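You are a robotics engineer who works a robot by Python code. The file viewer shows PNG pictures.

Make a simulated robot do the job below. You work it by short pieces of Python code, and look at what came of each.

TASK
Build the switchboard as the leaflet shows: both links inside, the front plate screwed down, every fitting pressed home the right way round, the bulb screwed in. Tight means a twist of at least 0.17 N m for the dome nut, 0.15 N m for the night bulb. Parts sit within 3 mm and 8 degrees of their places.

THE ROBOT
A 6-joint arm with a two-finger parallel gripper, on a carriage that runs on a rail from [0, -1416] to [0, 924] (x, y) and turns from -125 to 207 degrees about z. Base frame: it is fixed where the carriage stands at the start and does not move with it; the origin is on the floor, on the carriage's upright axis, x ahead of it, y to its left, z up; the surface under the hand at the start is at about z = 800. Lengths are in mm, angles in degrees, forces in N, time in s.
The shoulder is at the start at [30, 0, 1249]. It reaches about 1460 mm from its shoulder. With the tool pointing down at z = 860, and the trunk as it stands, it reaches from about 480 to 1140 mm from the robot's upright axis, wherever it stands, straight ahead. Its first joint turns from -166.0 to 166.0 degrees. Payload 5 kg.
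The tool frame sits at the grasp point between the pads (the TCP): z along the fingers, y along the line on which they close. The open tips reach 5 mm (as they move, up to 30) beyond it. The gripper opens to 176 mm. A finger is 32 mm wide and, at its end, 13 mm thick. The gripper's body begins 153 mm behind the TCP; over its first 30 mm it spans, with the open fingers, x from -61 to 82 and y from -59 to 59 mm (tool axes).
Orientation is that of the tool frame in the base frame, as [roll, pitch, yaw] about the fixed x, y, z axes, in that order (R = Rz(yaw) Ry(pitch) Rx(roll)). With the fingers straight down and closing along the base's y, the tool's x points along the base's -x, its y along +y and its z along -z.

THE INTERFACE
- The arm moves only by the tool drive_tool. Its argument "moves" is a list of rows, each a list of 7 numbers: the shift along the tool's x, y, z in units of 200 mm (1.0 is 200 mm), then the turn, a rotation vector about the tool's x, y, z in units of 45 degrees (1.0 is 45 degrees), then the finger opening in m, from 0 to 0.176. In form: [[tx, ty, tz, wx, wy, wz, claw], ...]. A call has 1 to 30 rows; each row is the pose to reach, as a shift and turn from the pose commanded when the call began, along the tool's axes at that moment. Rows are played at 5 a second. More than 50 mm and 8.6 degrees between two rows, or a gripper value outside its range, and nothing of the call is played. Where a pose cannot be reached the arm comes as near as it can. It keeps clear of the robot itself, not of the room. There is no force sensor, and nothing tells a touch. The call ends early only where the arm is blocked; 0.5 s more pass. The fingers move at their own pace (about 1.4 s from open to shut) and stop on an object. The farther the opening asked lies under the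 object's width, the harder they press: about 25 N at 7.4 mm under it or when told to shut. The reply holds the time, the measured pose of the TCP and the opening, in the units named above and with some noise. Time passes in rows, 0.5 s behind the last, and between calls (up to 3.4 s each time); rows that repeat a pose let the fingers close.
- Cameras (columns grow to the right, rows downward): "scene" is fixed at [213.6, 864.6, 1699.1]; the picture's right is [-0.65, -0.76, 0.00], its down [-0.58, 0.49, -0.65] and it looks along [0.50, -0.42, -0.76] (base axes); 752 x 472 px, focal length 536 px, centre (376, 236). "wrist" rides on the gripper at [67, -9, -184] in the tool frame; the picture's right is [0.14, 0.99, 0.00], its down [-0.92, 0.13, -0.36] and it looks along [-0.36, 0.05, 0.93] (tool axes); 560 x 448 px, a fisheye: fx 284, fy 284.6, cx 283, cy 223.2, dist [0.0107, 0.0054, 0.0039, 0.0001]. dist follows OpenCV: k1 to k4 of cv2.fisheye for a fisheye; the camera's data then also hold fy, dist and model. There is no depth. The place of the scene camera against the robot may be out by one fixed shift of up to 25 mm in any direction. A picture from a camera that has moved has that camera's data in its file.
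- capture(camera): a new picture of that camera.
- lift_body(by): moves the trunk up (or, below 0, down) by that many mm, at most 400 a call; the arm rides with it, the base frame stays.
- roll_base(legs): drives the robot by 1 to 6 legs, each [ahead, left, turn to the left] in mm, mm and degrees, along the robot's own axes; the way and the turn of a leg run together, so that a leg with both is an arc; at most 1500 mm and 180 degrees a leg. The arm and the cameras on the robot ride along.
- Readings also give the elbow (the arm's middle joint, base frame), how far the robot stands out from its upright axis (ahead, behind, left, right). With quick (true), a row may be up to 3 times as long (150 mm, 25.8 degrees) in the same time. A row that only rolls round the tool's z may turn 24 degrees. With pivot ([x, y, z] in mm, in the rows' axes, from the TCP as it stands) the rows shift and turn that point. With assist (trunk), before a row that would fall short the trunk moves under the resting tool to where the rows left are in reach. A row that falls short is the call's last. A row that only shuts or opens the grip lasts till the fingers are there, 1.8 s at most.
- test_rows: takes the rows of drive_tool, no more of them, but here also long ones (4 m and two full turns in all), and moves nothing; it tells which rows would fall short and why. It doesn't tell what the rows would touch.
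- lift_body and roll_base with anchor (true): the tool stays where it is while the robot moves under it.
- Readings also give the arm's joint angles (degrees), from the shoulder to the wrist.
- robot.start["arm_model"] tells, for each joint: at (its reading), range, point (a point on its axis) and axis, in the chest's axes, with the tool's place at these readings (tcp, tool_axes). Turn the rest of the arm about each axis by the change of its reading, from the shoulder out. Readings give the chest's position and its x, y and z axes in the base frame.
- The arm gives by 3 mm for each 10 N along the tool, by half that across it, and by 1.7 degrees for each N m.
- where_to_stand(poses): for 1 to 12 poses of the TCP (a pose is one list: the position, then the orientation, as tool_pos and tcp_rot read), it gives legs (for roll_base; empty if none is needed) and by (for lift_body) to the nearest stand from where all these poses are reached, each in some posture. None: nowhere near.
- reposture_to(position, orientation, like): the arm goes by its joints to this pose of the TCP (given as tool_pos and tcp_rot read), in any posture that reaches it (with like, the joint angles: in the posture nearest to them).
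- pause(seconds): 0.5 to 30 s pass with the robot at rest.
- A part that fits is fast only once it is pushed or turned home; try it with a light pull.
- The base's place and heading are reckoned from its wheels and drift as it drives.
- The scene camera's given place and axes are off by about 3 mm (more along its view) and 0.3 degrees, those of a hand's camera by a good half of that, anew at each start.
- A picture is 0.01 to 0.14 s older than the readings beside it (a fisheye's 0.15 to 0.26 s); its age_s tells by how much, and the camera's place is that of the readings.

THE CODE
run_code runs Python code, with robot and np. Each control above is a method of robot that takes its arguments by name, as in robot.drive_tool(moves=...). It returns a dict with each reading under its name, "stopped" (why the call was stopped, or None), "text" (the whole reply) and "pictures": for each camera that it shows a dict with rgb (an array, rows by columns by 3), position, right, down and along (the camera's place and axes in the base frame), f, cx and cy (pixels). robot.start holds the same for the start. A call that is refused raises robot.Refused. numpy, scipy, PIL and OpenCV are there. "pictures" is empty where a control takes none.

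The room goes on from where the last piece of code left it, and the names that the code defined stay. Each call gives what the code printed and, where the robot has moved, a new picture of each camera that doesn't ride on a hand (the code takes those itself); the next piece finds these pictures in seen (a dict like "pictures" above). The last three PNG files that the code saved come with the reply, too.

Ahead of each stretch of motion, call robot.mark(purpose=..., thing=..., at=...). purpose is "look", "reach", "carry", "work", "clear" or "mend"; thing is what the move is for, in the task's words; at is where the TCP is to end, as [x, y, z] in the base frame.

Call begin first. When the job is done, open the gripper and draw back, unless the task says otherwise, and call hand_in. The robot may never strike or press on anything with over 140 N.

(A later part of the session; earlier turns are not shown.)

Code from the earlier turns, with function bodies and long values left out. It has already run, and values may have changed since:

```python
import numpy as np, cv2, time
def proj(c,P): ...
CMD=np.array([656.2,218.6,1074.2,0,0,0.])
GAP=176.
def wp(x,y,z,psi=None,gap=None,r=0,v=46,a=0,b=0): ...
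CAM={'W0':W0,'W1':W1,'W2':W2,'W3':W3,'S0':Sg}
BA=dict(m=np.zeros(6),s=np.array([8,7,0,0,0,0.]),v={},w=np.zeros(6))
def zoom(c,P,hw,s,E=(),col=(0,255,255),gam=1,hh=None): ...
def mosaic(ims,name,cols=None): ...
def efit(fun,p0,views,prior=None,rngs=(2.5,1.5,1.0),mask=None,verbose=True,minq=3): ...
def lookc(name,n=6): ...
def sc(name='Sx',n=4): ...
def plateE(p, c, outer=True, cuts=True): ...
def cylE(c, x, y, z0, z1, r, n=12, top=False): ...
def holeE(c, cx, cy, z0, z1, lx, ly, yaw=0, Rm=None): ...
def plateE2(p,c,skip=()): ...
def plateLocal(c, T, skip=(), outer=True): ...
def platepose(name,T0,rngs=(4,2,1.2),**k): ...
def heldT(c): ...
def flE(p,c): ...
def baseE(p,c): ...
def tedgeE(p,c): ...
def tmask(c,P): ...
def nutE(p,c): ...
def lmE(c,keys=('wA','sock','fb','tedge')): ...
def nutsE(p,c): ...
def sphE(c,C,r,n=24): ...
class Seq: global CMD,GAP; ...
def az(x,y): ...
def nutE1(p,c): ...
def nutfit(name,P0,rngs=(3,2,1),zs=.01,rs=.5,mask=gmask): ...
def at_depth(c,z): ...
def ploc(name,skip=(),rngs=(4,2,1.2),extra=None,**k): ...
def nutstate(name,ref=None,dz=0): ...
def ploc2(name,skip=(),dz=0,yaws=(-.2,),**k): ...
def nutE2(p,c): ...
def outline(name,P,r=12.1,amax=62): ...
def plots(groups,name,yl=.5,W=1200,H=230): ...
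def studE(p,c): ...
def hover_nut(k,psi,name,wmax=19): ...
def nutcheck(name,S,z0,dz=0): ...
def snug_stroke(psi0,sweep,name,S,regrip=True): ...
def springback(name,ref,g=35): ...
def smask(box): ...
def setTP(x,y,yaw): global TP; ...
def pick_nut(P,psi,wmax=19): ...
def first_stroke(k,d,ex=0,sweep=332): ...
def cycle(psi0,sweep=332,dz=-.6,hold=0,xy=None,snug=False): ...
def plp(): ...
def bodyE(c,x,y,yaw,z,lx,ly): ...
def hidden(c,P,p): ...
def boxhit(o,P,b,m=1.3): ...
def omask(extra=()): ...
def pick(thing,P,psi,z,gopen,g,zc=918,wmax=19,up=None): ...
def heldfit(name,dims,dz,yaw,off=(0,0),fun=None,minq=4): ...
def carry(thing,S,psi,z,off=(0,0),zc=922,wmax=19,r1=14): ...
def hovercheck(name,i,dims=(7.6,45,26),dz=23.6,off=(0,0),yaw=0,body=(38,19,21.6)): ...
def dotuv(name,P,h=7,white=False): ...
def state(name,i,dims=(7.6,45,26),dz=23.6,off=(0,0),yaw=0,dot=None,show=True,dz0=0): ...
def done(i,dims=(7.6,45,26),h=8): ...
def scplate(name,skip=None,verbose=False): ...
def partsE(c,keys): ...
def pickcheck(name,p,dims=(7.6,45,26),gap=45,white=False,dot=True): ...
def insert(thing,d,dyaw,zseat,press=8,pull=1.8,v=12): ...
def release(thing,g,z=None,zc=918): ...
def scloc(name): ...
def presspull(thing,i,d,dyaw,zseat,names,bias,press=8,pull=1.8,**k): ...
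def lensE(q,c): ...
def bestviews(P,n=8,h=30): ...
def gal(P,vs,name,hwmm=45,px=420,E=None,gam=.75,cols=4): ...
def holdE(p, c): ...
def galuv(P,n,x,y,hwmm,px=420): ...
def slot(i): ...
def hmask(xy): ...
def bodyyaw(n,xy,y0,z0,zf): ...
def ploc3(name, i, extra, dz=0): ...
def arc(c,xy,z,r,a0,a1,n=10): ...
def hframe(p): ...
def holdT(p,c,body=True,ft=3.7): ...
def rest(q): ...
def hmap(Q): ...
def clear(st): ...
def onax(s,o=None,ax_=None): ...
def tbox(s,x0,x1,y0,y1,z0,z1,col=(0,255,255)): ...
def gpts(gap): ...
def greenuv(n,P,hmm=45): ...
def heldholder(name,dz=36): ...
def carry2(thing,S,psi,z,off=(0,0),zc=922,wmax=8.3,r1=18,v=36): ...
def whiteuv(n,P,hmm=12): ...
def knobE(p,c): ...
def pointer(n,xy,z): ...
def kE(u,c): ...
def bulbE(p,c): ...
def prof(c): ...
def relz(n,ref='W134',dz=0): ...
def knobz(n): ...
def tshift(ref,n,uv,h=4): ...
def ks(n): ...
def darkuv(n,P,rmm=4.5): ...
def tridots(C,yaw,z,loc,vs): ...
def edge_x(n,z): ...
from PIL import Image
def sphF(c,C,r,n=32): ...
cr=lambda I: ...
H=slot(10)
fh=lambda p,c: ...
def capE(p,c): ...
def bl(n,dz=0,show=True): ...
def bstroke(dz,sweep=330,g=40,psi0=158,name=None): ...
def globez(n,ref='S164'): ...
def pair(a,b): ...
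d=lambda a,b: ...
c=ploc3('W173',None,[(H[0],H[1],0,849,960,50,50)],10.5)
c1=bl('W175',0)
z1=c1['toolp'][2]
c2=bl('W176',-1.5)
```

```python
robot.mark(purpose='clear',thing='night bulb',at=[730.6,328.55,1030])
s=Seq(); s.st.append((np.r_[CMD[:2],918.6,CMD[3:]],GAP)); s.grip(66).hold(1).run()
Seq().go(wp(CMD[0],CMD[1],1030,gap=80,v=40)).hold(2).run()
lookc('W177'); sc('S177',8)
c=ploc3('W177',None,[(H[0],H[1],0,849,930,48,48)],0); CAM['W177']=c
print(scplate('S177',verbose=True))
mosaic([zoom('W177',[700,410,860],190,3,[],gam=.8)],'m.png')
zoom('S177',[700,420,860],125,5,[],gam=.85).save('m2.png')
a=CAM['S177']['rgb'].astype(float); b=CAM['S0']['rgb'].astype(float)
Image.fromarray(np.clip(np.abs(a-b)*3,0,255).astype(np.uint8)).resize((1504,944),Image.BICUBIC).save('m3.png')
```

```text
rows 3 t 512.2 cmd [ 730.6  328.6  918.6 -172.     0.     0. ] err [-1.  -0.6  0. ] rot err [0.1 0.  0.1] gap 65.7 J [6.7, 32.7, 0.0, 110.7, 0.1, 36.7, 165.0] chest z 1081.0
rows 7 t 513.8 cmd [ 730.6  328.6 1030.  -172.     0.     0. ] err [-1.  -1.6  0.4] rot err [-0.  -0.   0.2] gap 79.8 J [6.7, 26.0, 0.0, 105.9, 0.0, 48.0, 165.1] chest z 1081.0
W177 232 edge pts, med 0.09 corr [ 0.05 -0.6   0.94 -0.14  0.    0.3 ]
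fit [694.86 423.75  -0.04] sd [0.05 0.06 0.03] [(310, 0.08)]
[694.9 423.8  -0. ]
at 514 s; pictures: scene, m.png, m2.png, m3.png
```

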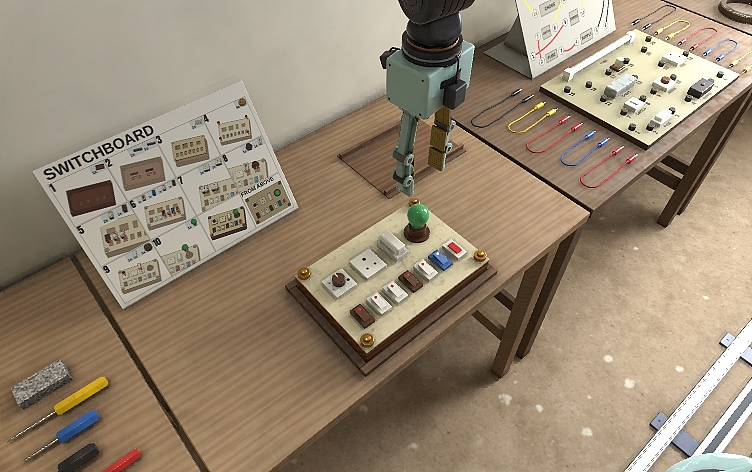

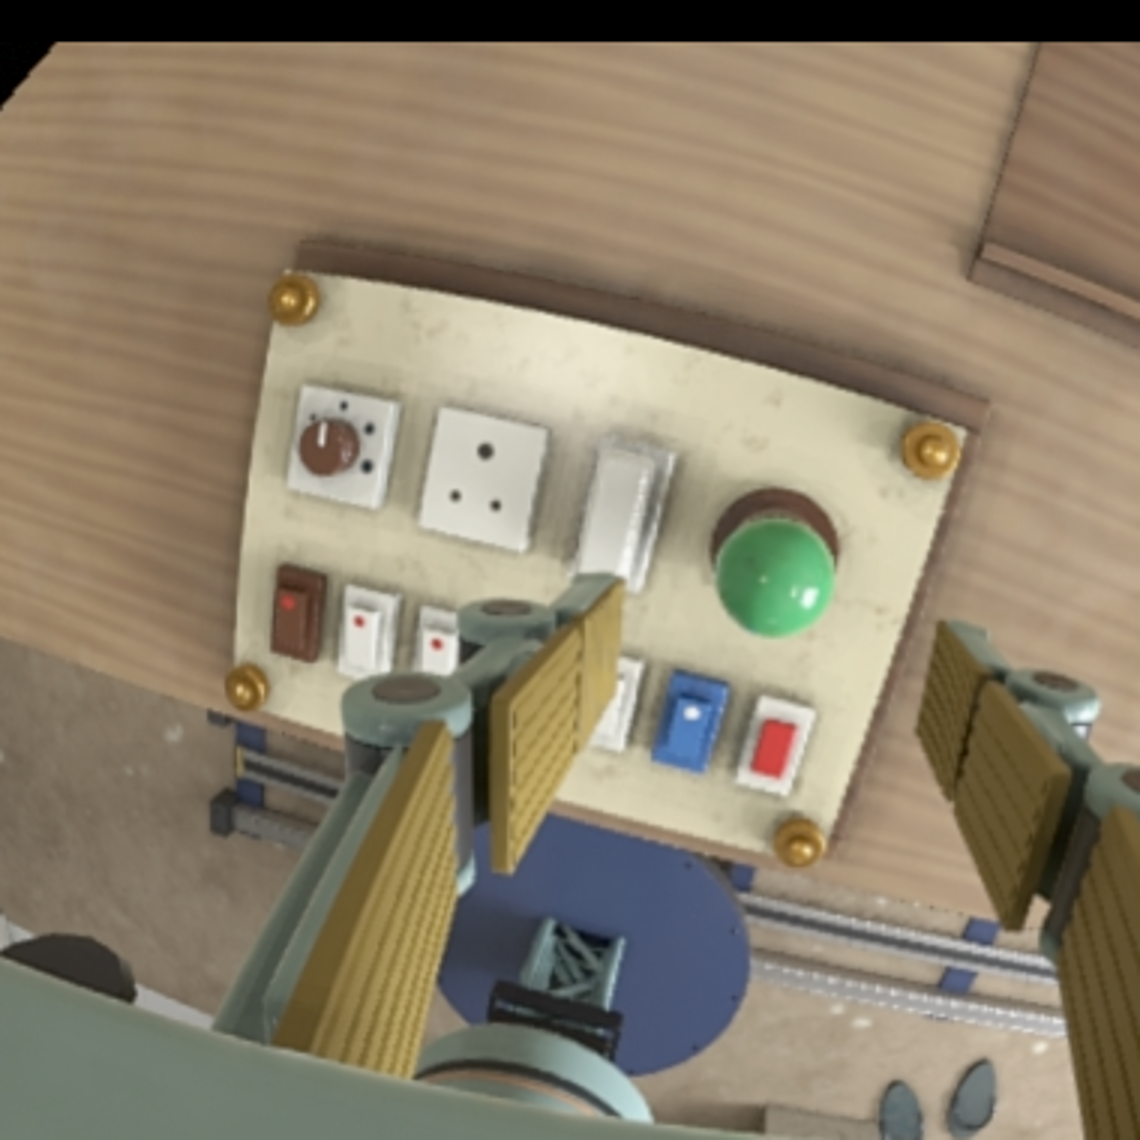

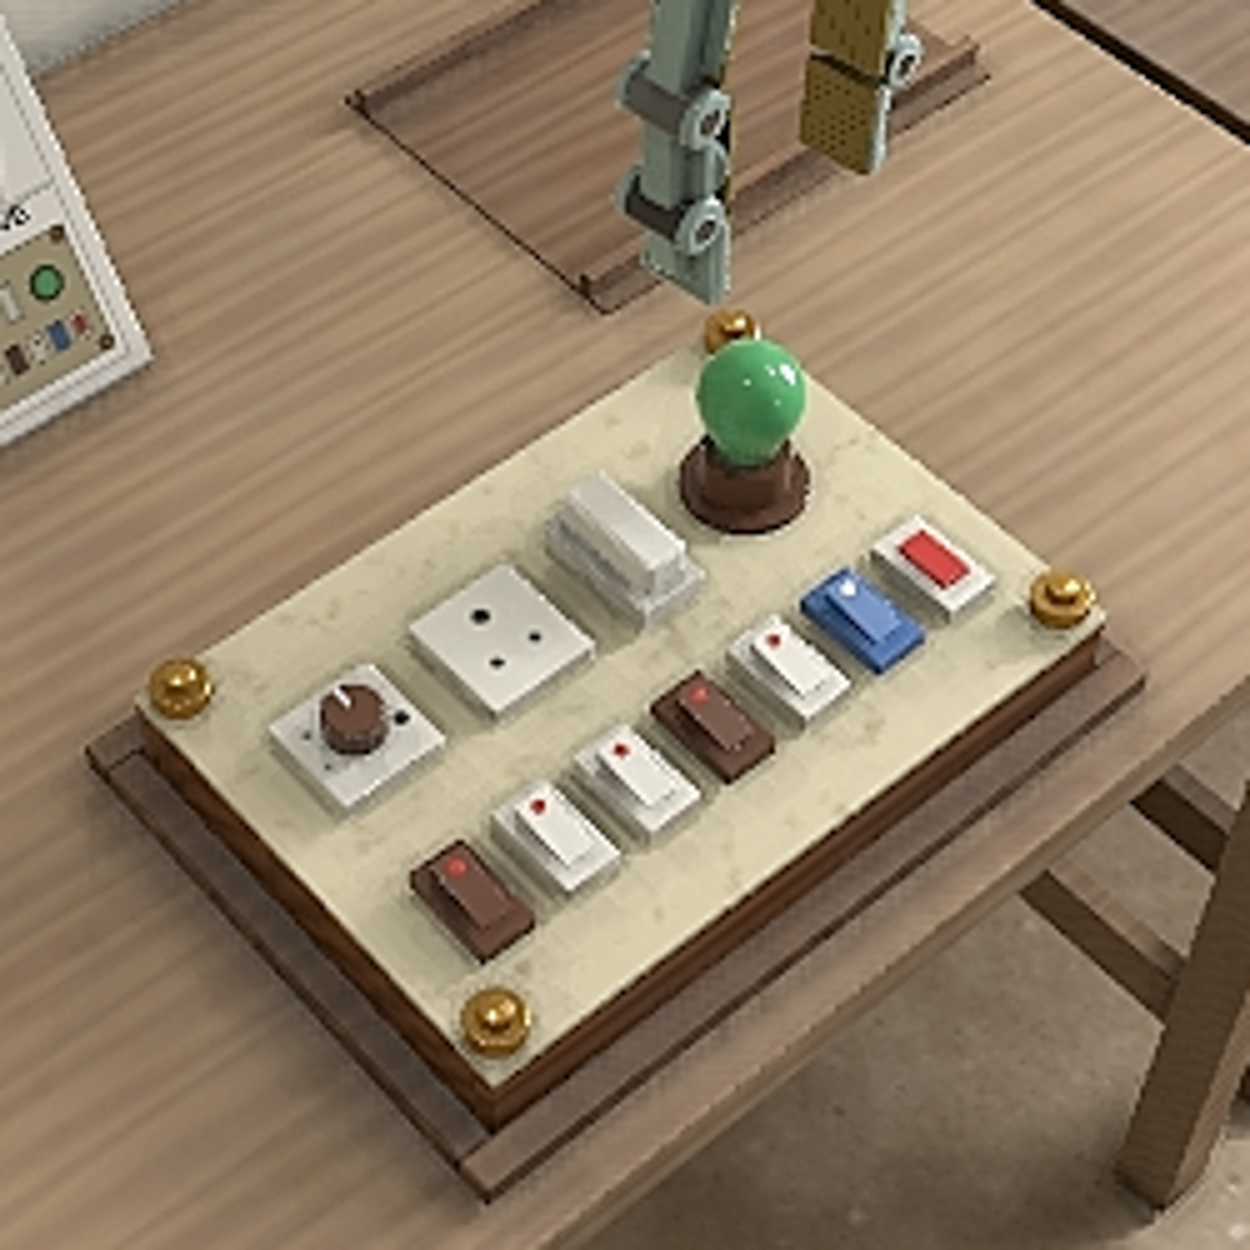

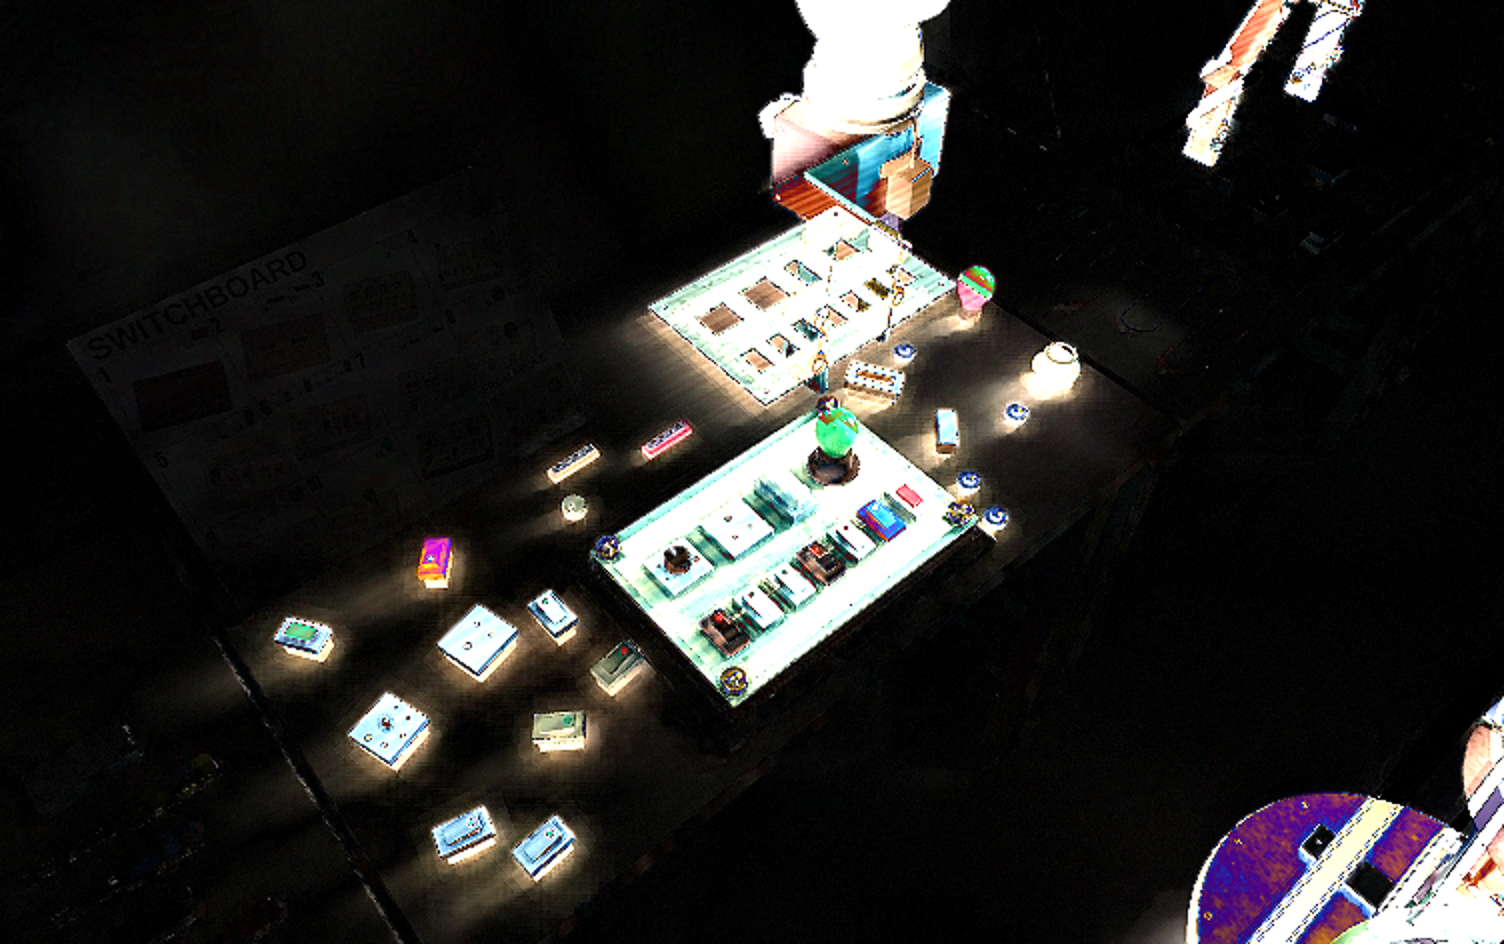

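```python
for n in ('W161','W162','W163','W164','W165a','W165','W166a','W166','W167','W168','W169','W170','W171','W174','W175','W176'):
    c=CAM[n]
    p=efit(lambda p,c: arc(c,p[:2],849.9,28.0,-62,62,20),[730.5,328.1],[c],minq=2,verbose=False)
    print(n,'psi %.0f'%c['cmd'][3],'flange %.2f %.2f'%tuple(p-[730.5,328.1]),'hand %.2f %.2f %.2f'%tuple(c['toolp']-[730.5,328.1,0]),'tilt',['%.2f'%v for v in BA['v'][n][3:]])
```

```text
W161 psi 158 flange -0.18 0.18 hand -0.12 -1.05 944.90 tilt ['-0.11', '0.06', '-0.08']
W162 psi 158 flange -0.20 0.15 hand -0.36 0.38 932.76 tilt ['-0.14', '0.12', '-0.15']
W163 psi 158 flange -0.33 0.17 hand 0.36 0.04 928.77 tilt ['-0.17', '0.09', '-0.01']
W164 psi -172 flange -0.19 -0.26 hand 0.81 -0.05 924.86 tilt ['-0.13', '0.26', '0.29']
W165a psi 158 flange -0.05 0.18 hand 0.97 0.42 924.71 tilt ['-0.32', '0.22', '0.31']
W165 psi -172 flange -0.09 -0.35 hand 0.90 -0.24 920.77 tilt ['-0.29', '0.19', '0.32']
W166a psi 158 flange 0.01 0.13 hand 0.19 0.29 920.78 tilt ['-0.24', '0.18', '0.40']
W166 psi -172 flange -0.09 -0.16 hand 0.36 -0.10 919.10 tilt ['0.01', '0.15', '0.97']
W167 psi -172 flange -0.15 -0.11 hand 0.18 0.12 919.17 tilt ['-0.03', '0.12', '0.20']
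W168 psi -172 flange -0.09 -0.15 hand 0.27 -0.06 919.05 tilt ['0.00', '0.18', '0.22']
W169 psi -172 flange -0.22 -0.10 hand 0.27 -0.00 919.88 tilt ['0.00', '0.21', '0.21']
W170 psi -172 flange -0.19 -0.21 hand 0.55 -0.04 917.16 tilt ['-0.01', '0.11', '0.30']
W171 psi -172 flange -0.35 -0.21 hand 0.49 0.02 918.94 tilt ['-0.01', '0.19', '0.28']
W174 psi -172 flange -0.18 -0.25 hand 0.53 -0.28 916.36 tilt ['0.01', '0.06', '0.28']
W175 psi -172 flange -0.15 -0.11 hand 0.32 -0.03 919.21 tilt ['-0.04', '0.15', '0.28']
W176 psi -172 flange -0.13 -0.14 hand 0.35 0.00 919.15 tilt ['-0.08', '0.21', '0.29']
at 514 s; pictures: none, as the robot has not moved
```

```python
X,Y,ps=730.08,459.42,-89.85
robot.mark(purpose='reach',thing='socket',at=[X,Y,882.3])
s=Seq().go(wp(X,Y,975,ps,gap=64,r=45),wp(X,Y,896,ps,r=4,v=30),wp(X,Y,882.3,ps,v=8),wmax=19).hold(2)
print(np.array([t[0][:4] for t in s.st]).round(0))
s.run(quick=True)
lookc('W178'); SB=[(X,Y,0,849,862,58,58),(H[0],H[1],0,849,930,48,48)]
c=ploc3('W178',None,SB,0); CAM['W178']=c; print(c['toolp'].round(2),BA['v']['W178'].round(2),'| at fitting:',CAM['W112']['toolp'].round(2),BA['v']['W112'].round(2))
mosaic([zoom(n,[X,Y,857],60,6,[],gam=.8) for n in ('W112','W178')],'m.png')
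```

```text
[[ 731.  336. 1027. -168.]
 [ 730.  354. 1019. -156.]
 [ 730.  382. 1008. -138.]
 [ 730.  410.  996. -121.]
 [ 730.  438.  981. -103.]
 [ 730.  457.  953.  -91.]
 [ 730.  459.  924.  -90.]
 [ 730.  459.  899.  -90.]
 [ 730.  459.  889.  -90.]
 [ 730.  459.  882.  -90.]
 [ 730.  459.  882.  -90.]
 [ 730.  459.  882.  -90.]]
rows 12 t 516.2 cmd [730.1 459.4 882.3 -89.8   0.    0. ] err [-0.9 -1.2 -0.1] rot err [-0.   0.3 -0.2] gap 63.6 J [-4.0, 35.1, 0.0, 112.2, 0.0, 33.0, 93.7] chest z 1081.0
W178 252 edge pts, med 0.09 corr [-0.21 -1.16 -0.41 -0.1   0.14  0.08]
[729.9 458.3 881.9] [-0.2 -1.2 -0.4 -0.1  0.1  0.1] | at fitting: [730.1 458.7 882.1] [-0.  -0.8 -2.2  0.1 -0.   0.1]
at 516 s; pictures: scene, m.png
```

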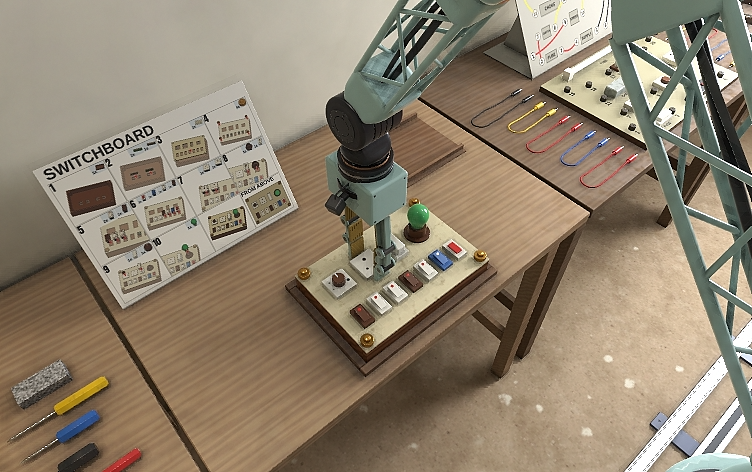

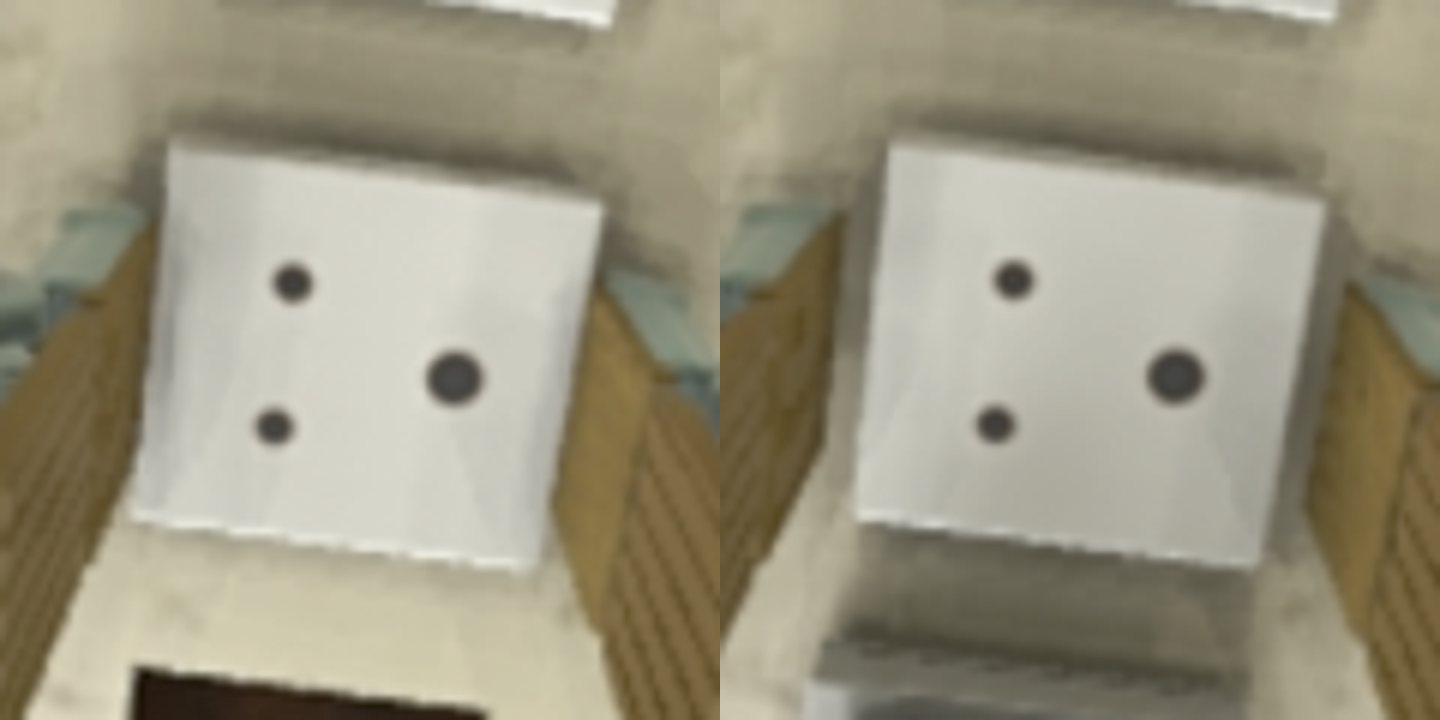

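```python
robot.mark(purpose='work',thing='socket',at=[X,Y,883])
Seq().grip(50).hold(2).run()
lookc('W179'); c1=ploc3('W179',None,SB,0); CAM['W179']=c1
Seq().go(wp(X,Y,CMD[2]+1.7,v=1.5)).hold(2).run()
lookc('W180'); c2=ploc3('W180',None,SB,-1); CAM['W180']=c2
print(c1['toolp'].round(2),c2['toolp'].round(2),'rose %.2f of 1.7'%(c2['toolp'][2]-c1['toolp'][2]))
Image.fromarray(d('W180','W179')[90:290,140:400]).resize((1040,800),Image.BICUBIC).save('m.png')
```

```text
rows 3 t 517.4 cmd [730.1 459.4 882.3 -89.8   0.    0. ] err [-0.8 -1.2 -0.1] rot err [-0.   0.3 -0.2] gap 55.0 J [-3.9, 35.1, 0.0, 112.2, 0.1, 32.9, 93.7] chest z 1081.0
W179 254 edge pts, med 0.10 corr [ 0.01 -1.28 -0.39 -0.07  0.11  0.08]
rows 4 t 518.3 cmd [730.1 459.4 884.  -89.8   0.    0. ] err [-0.7 -1.2 -1.8] rot err [-0.   0.3 -0.2] gap 55.0 J [-3.9, 35.0, 0.0, 112.2, 0.0, 33.0, 93.7] chest z 1081.0
W180 253 edge pts, med 0.09 corr [ 0.   -1.29 -2.08 -0.07  0.1   0.08]
[730.1 458.1 881.9] [730.1 458.1 881.9] rose 0.01 of 1.7
at 518 s; pictures: scene, m.png
```

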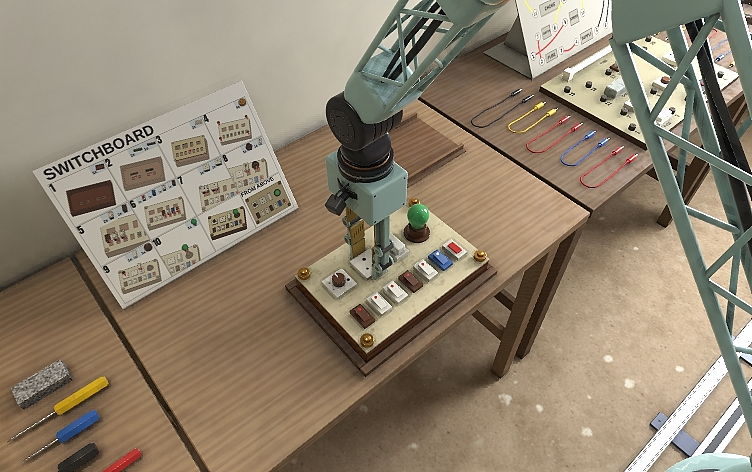

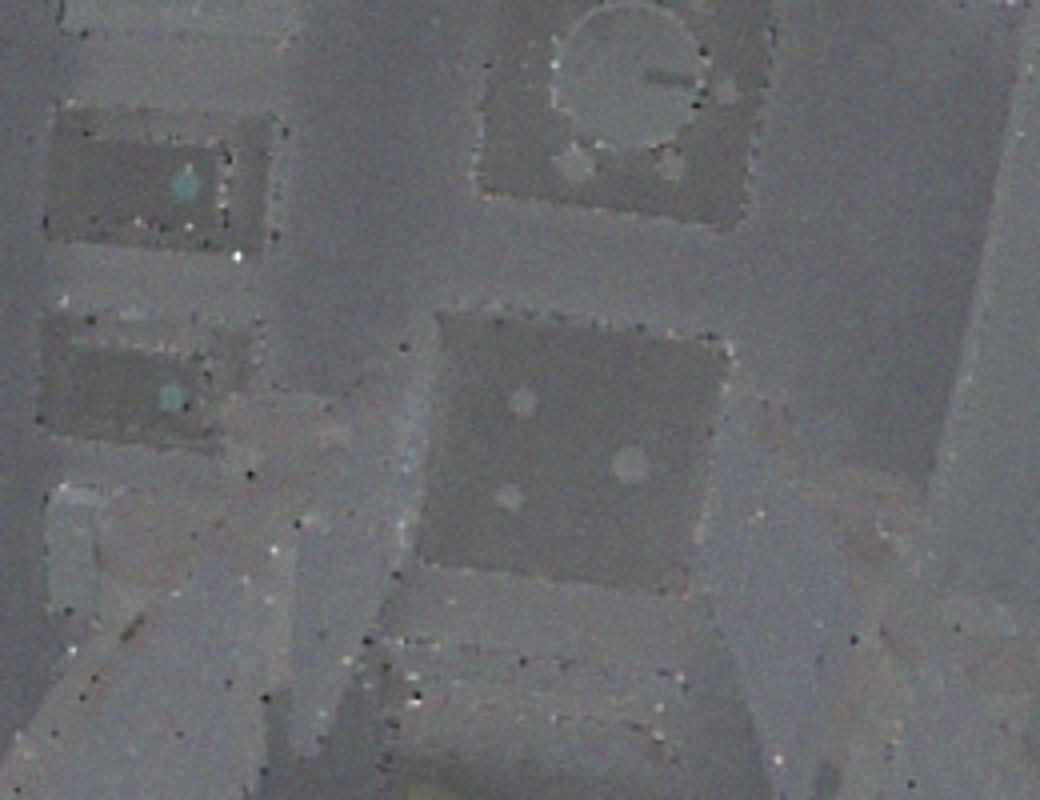

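```python
robot.mark(purpose='clear',thing='socket',at=[X,Y,1050])
s=Seq(); s.st.append((np.r_[CMD[:2],882.3,CMD[3:]],GAP)); s.grip(64).hold(1).run()
Seq().go(wp(X,Y,915,r=5,v=30),wp(X,Y,1050,gap=80,v=44)).hold(2).run()
lookc('W181'); sc('S181',8)
zoom('S181',[700,420,860],125,5,[],gam=.85).save('m2.png')
a=CAM['S181']['rgb'].astype(float); b=CAM['S177']['rgb'].astype(float)
uv=proj(CAM['S181'],np.array([[695,424,860.]]))[0].astype(int); mosaic([cr(np.abs(a-b)*4),zoom('W181',[700,424,860],190,2,[],gam=.8)],'m.png')
print(scplate('S181',verbose=True))
```

```text
rows 3 t 519.2 cmd [730.1 459.4 882.3 -89.8   0.    0. ] err [-0.6 -1.2  0.1] rot err [-0.   0.3 -0.2] gap 64.5 J [-4.0, 35.1, 0.0, 112.2, 0.0, 33.0, 93.7] chest z 1081.0
rows 8 t 521.0 cmd [ 730.1  459.4 1050.   -89.8    0.     0. ] err [-0.4 -1.5 -0.4] rot err [-0.   0.3 -0.2] gap 80.2 J [-3.9, 24.8, 0.0, 105.2, 0.0, 50.1, 93.7] chest z 1081.0
fit [694.83 423.73  -0.04] sd [0.05 0.06 0.03] [(304, 0.08)]
[694.8 423.7  -0. ]
at 521 s; pictures: scene, m2.png, m.png
```

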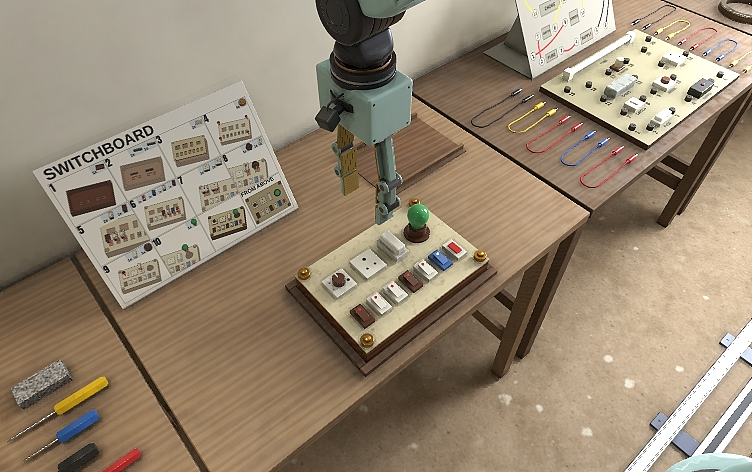

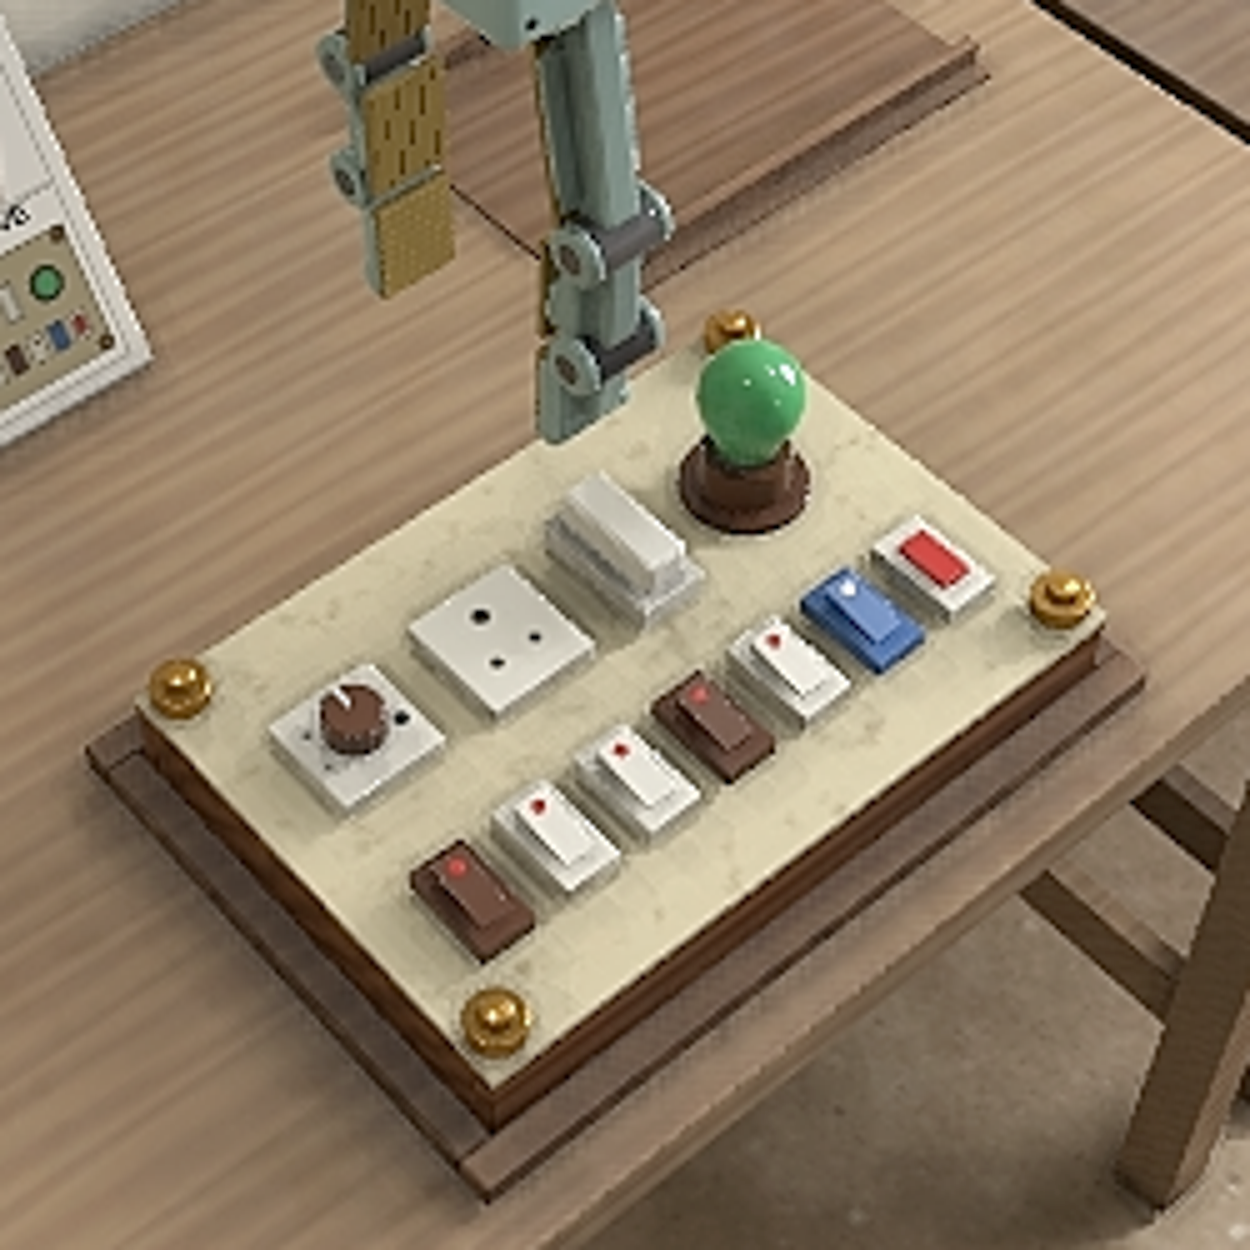

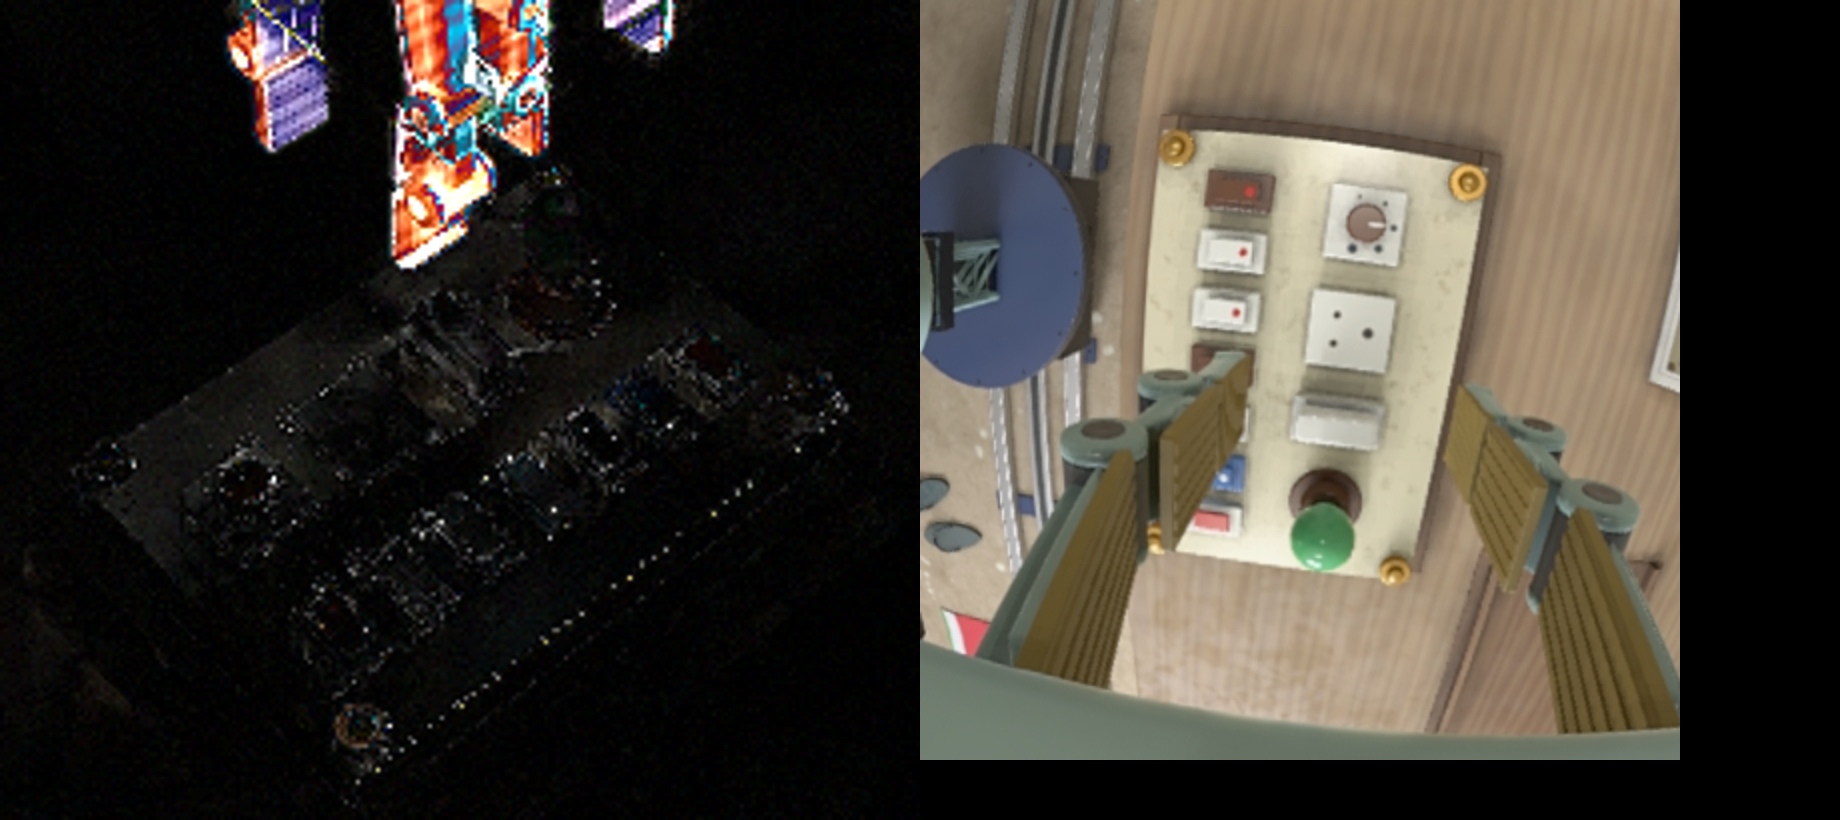

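Request:
hand_in()

```text
Handed in.
```

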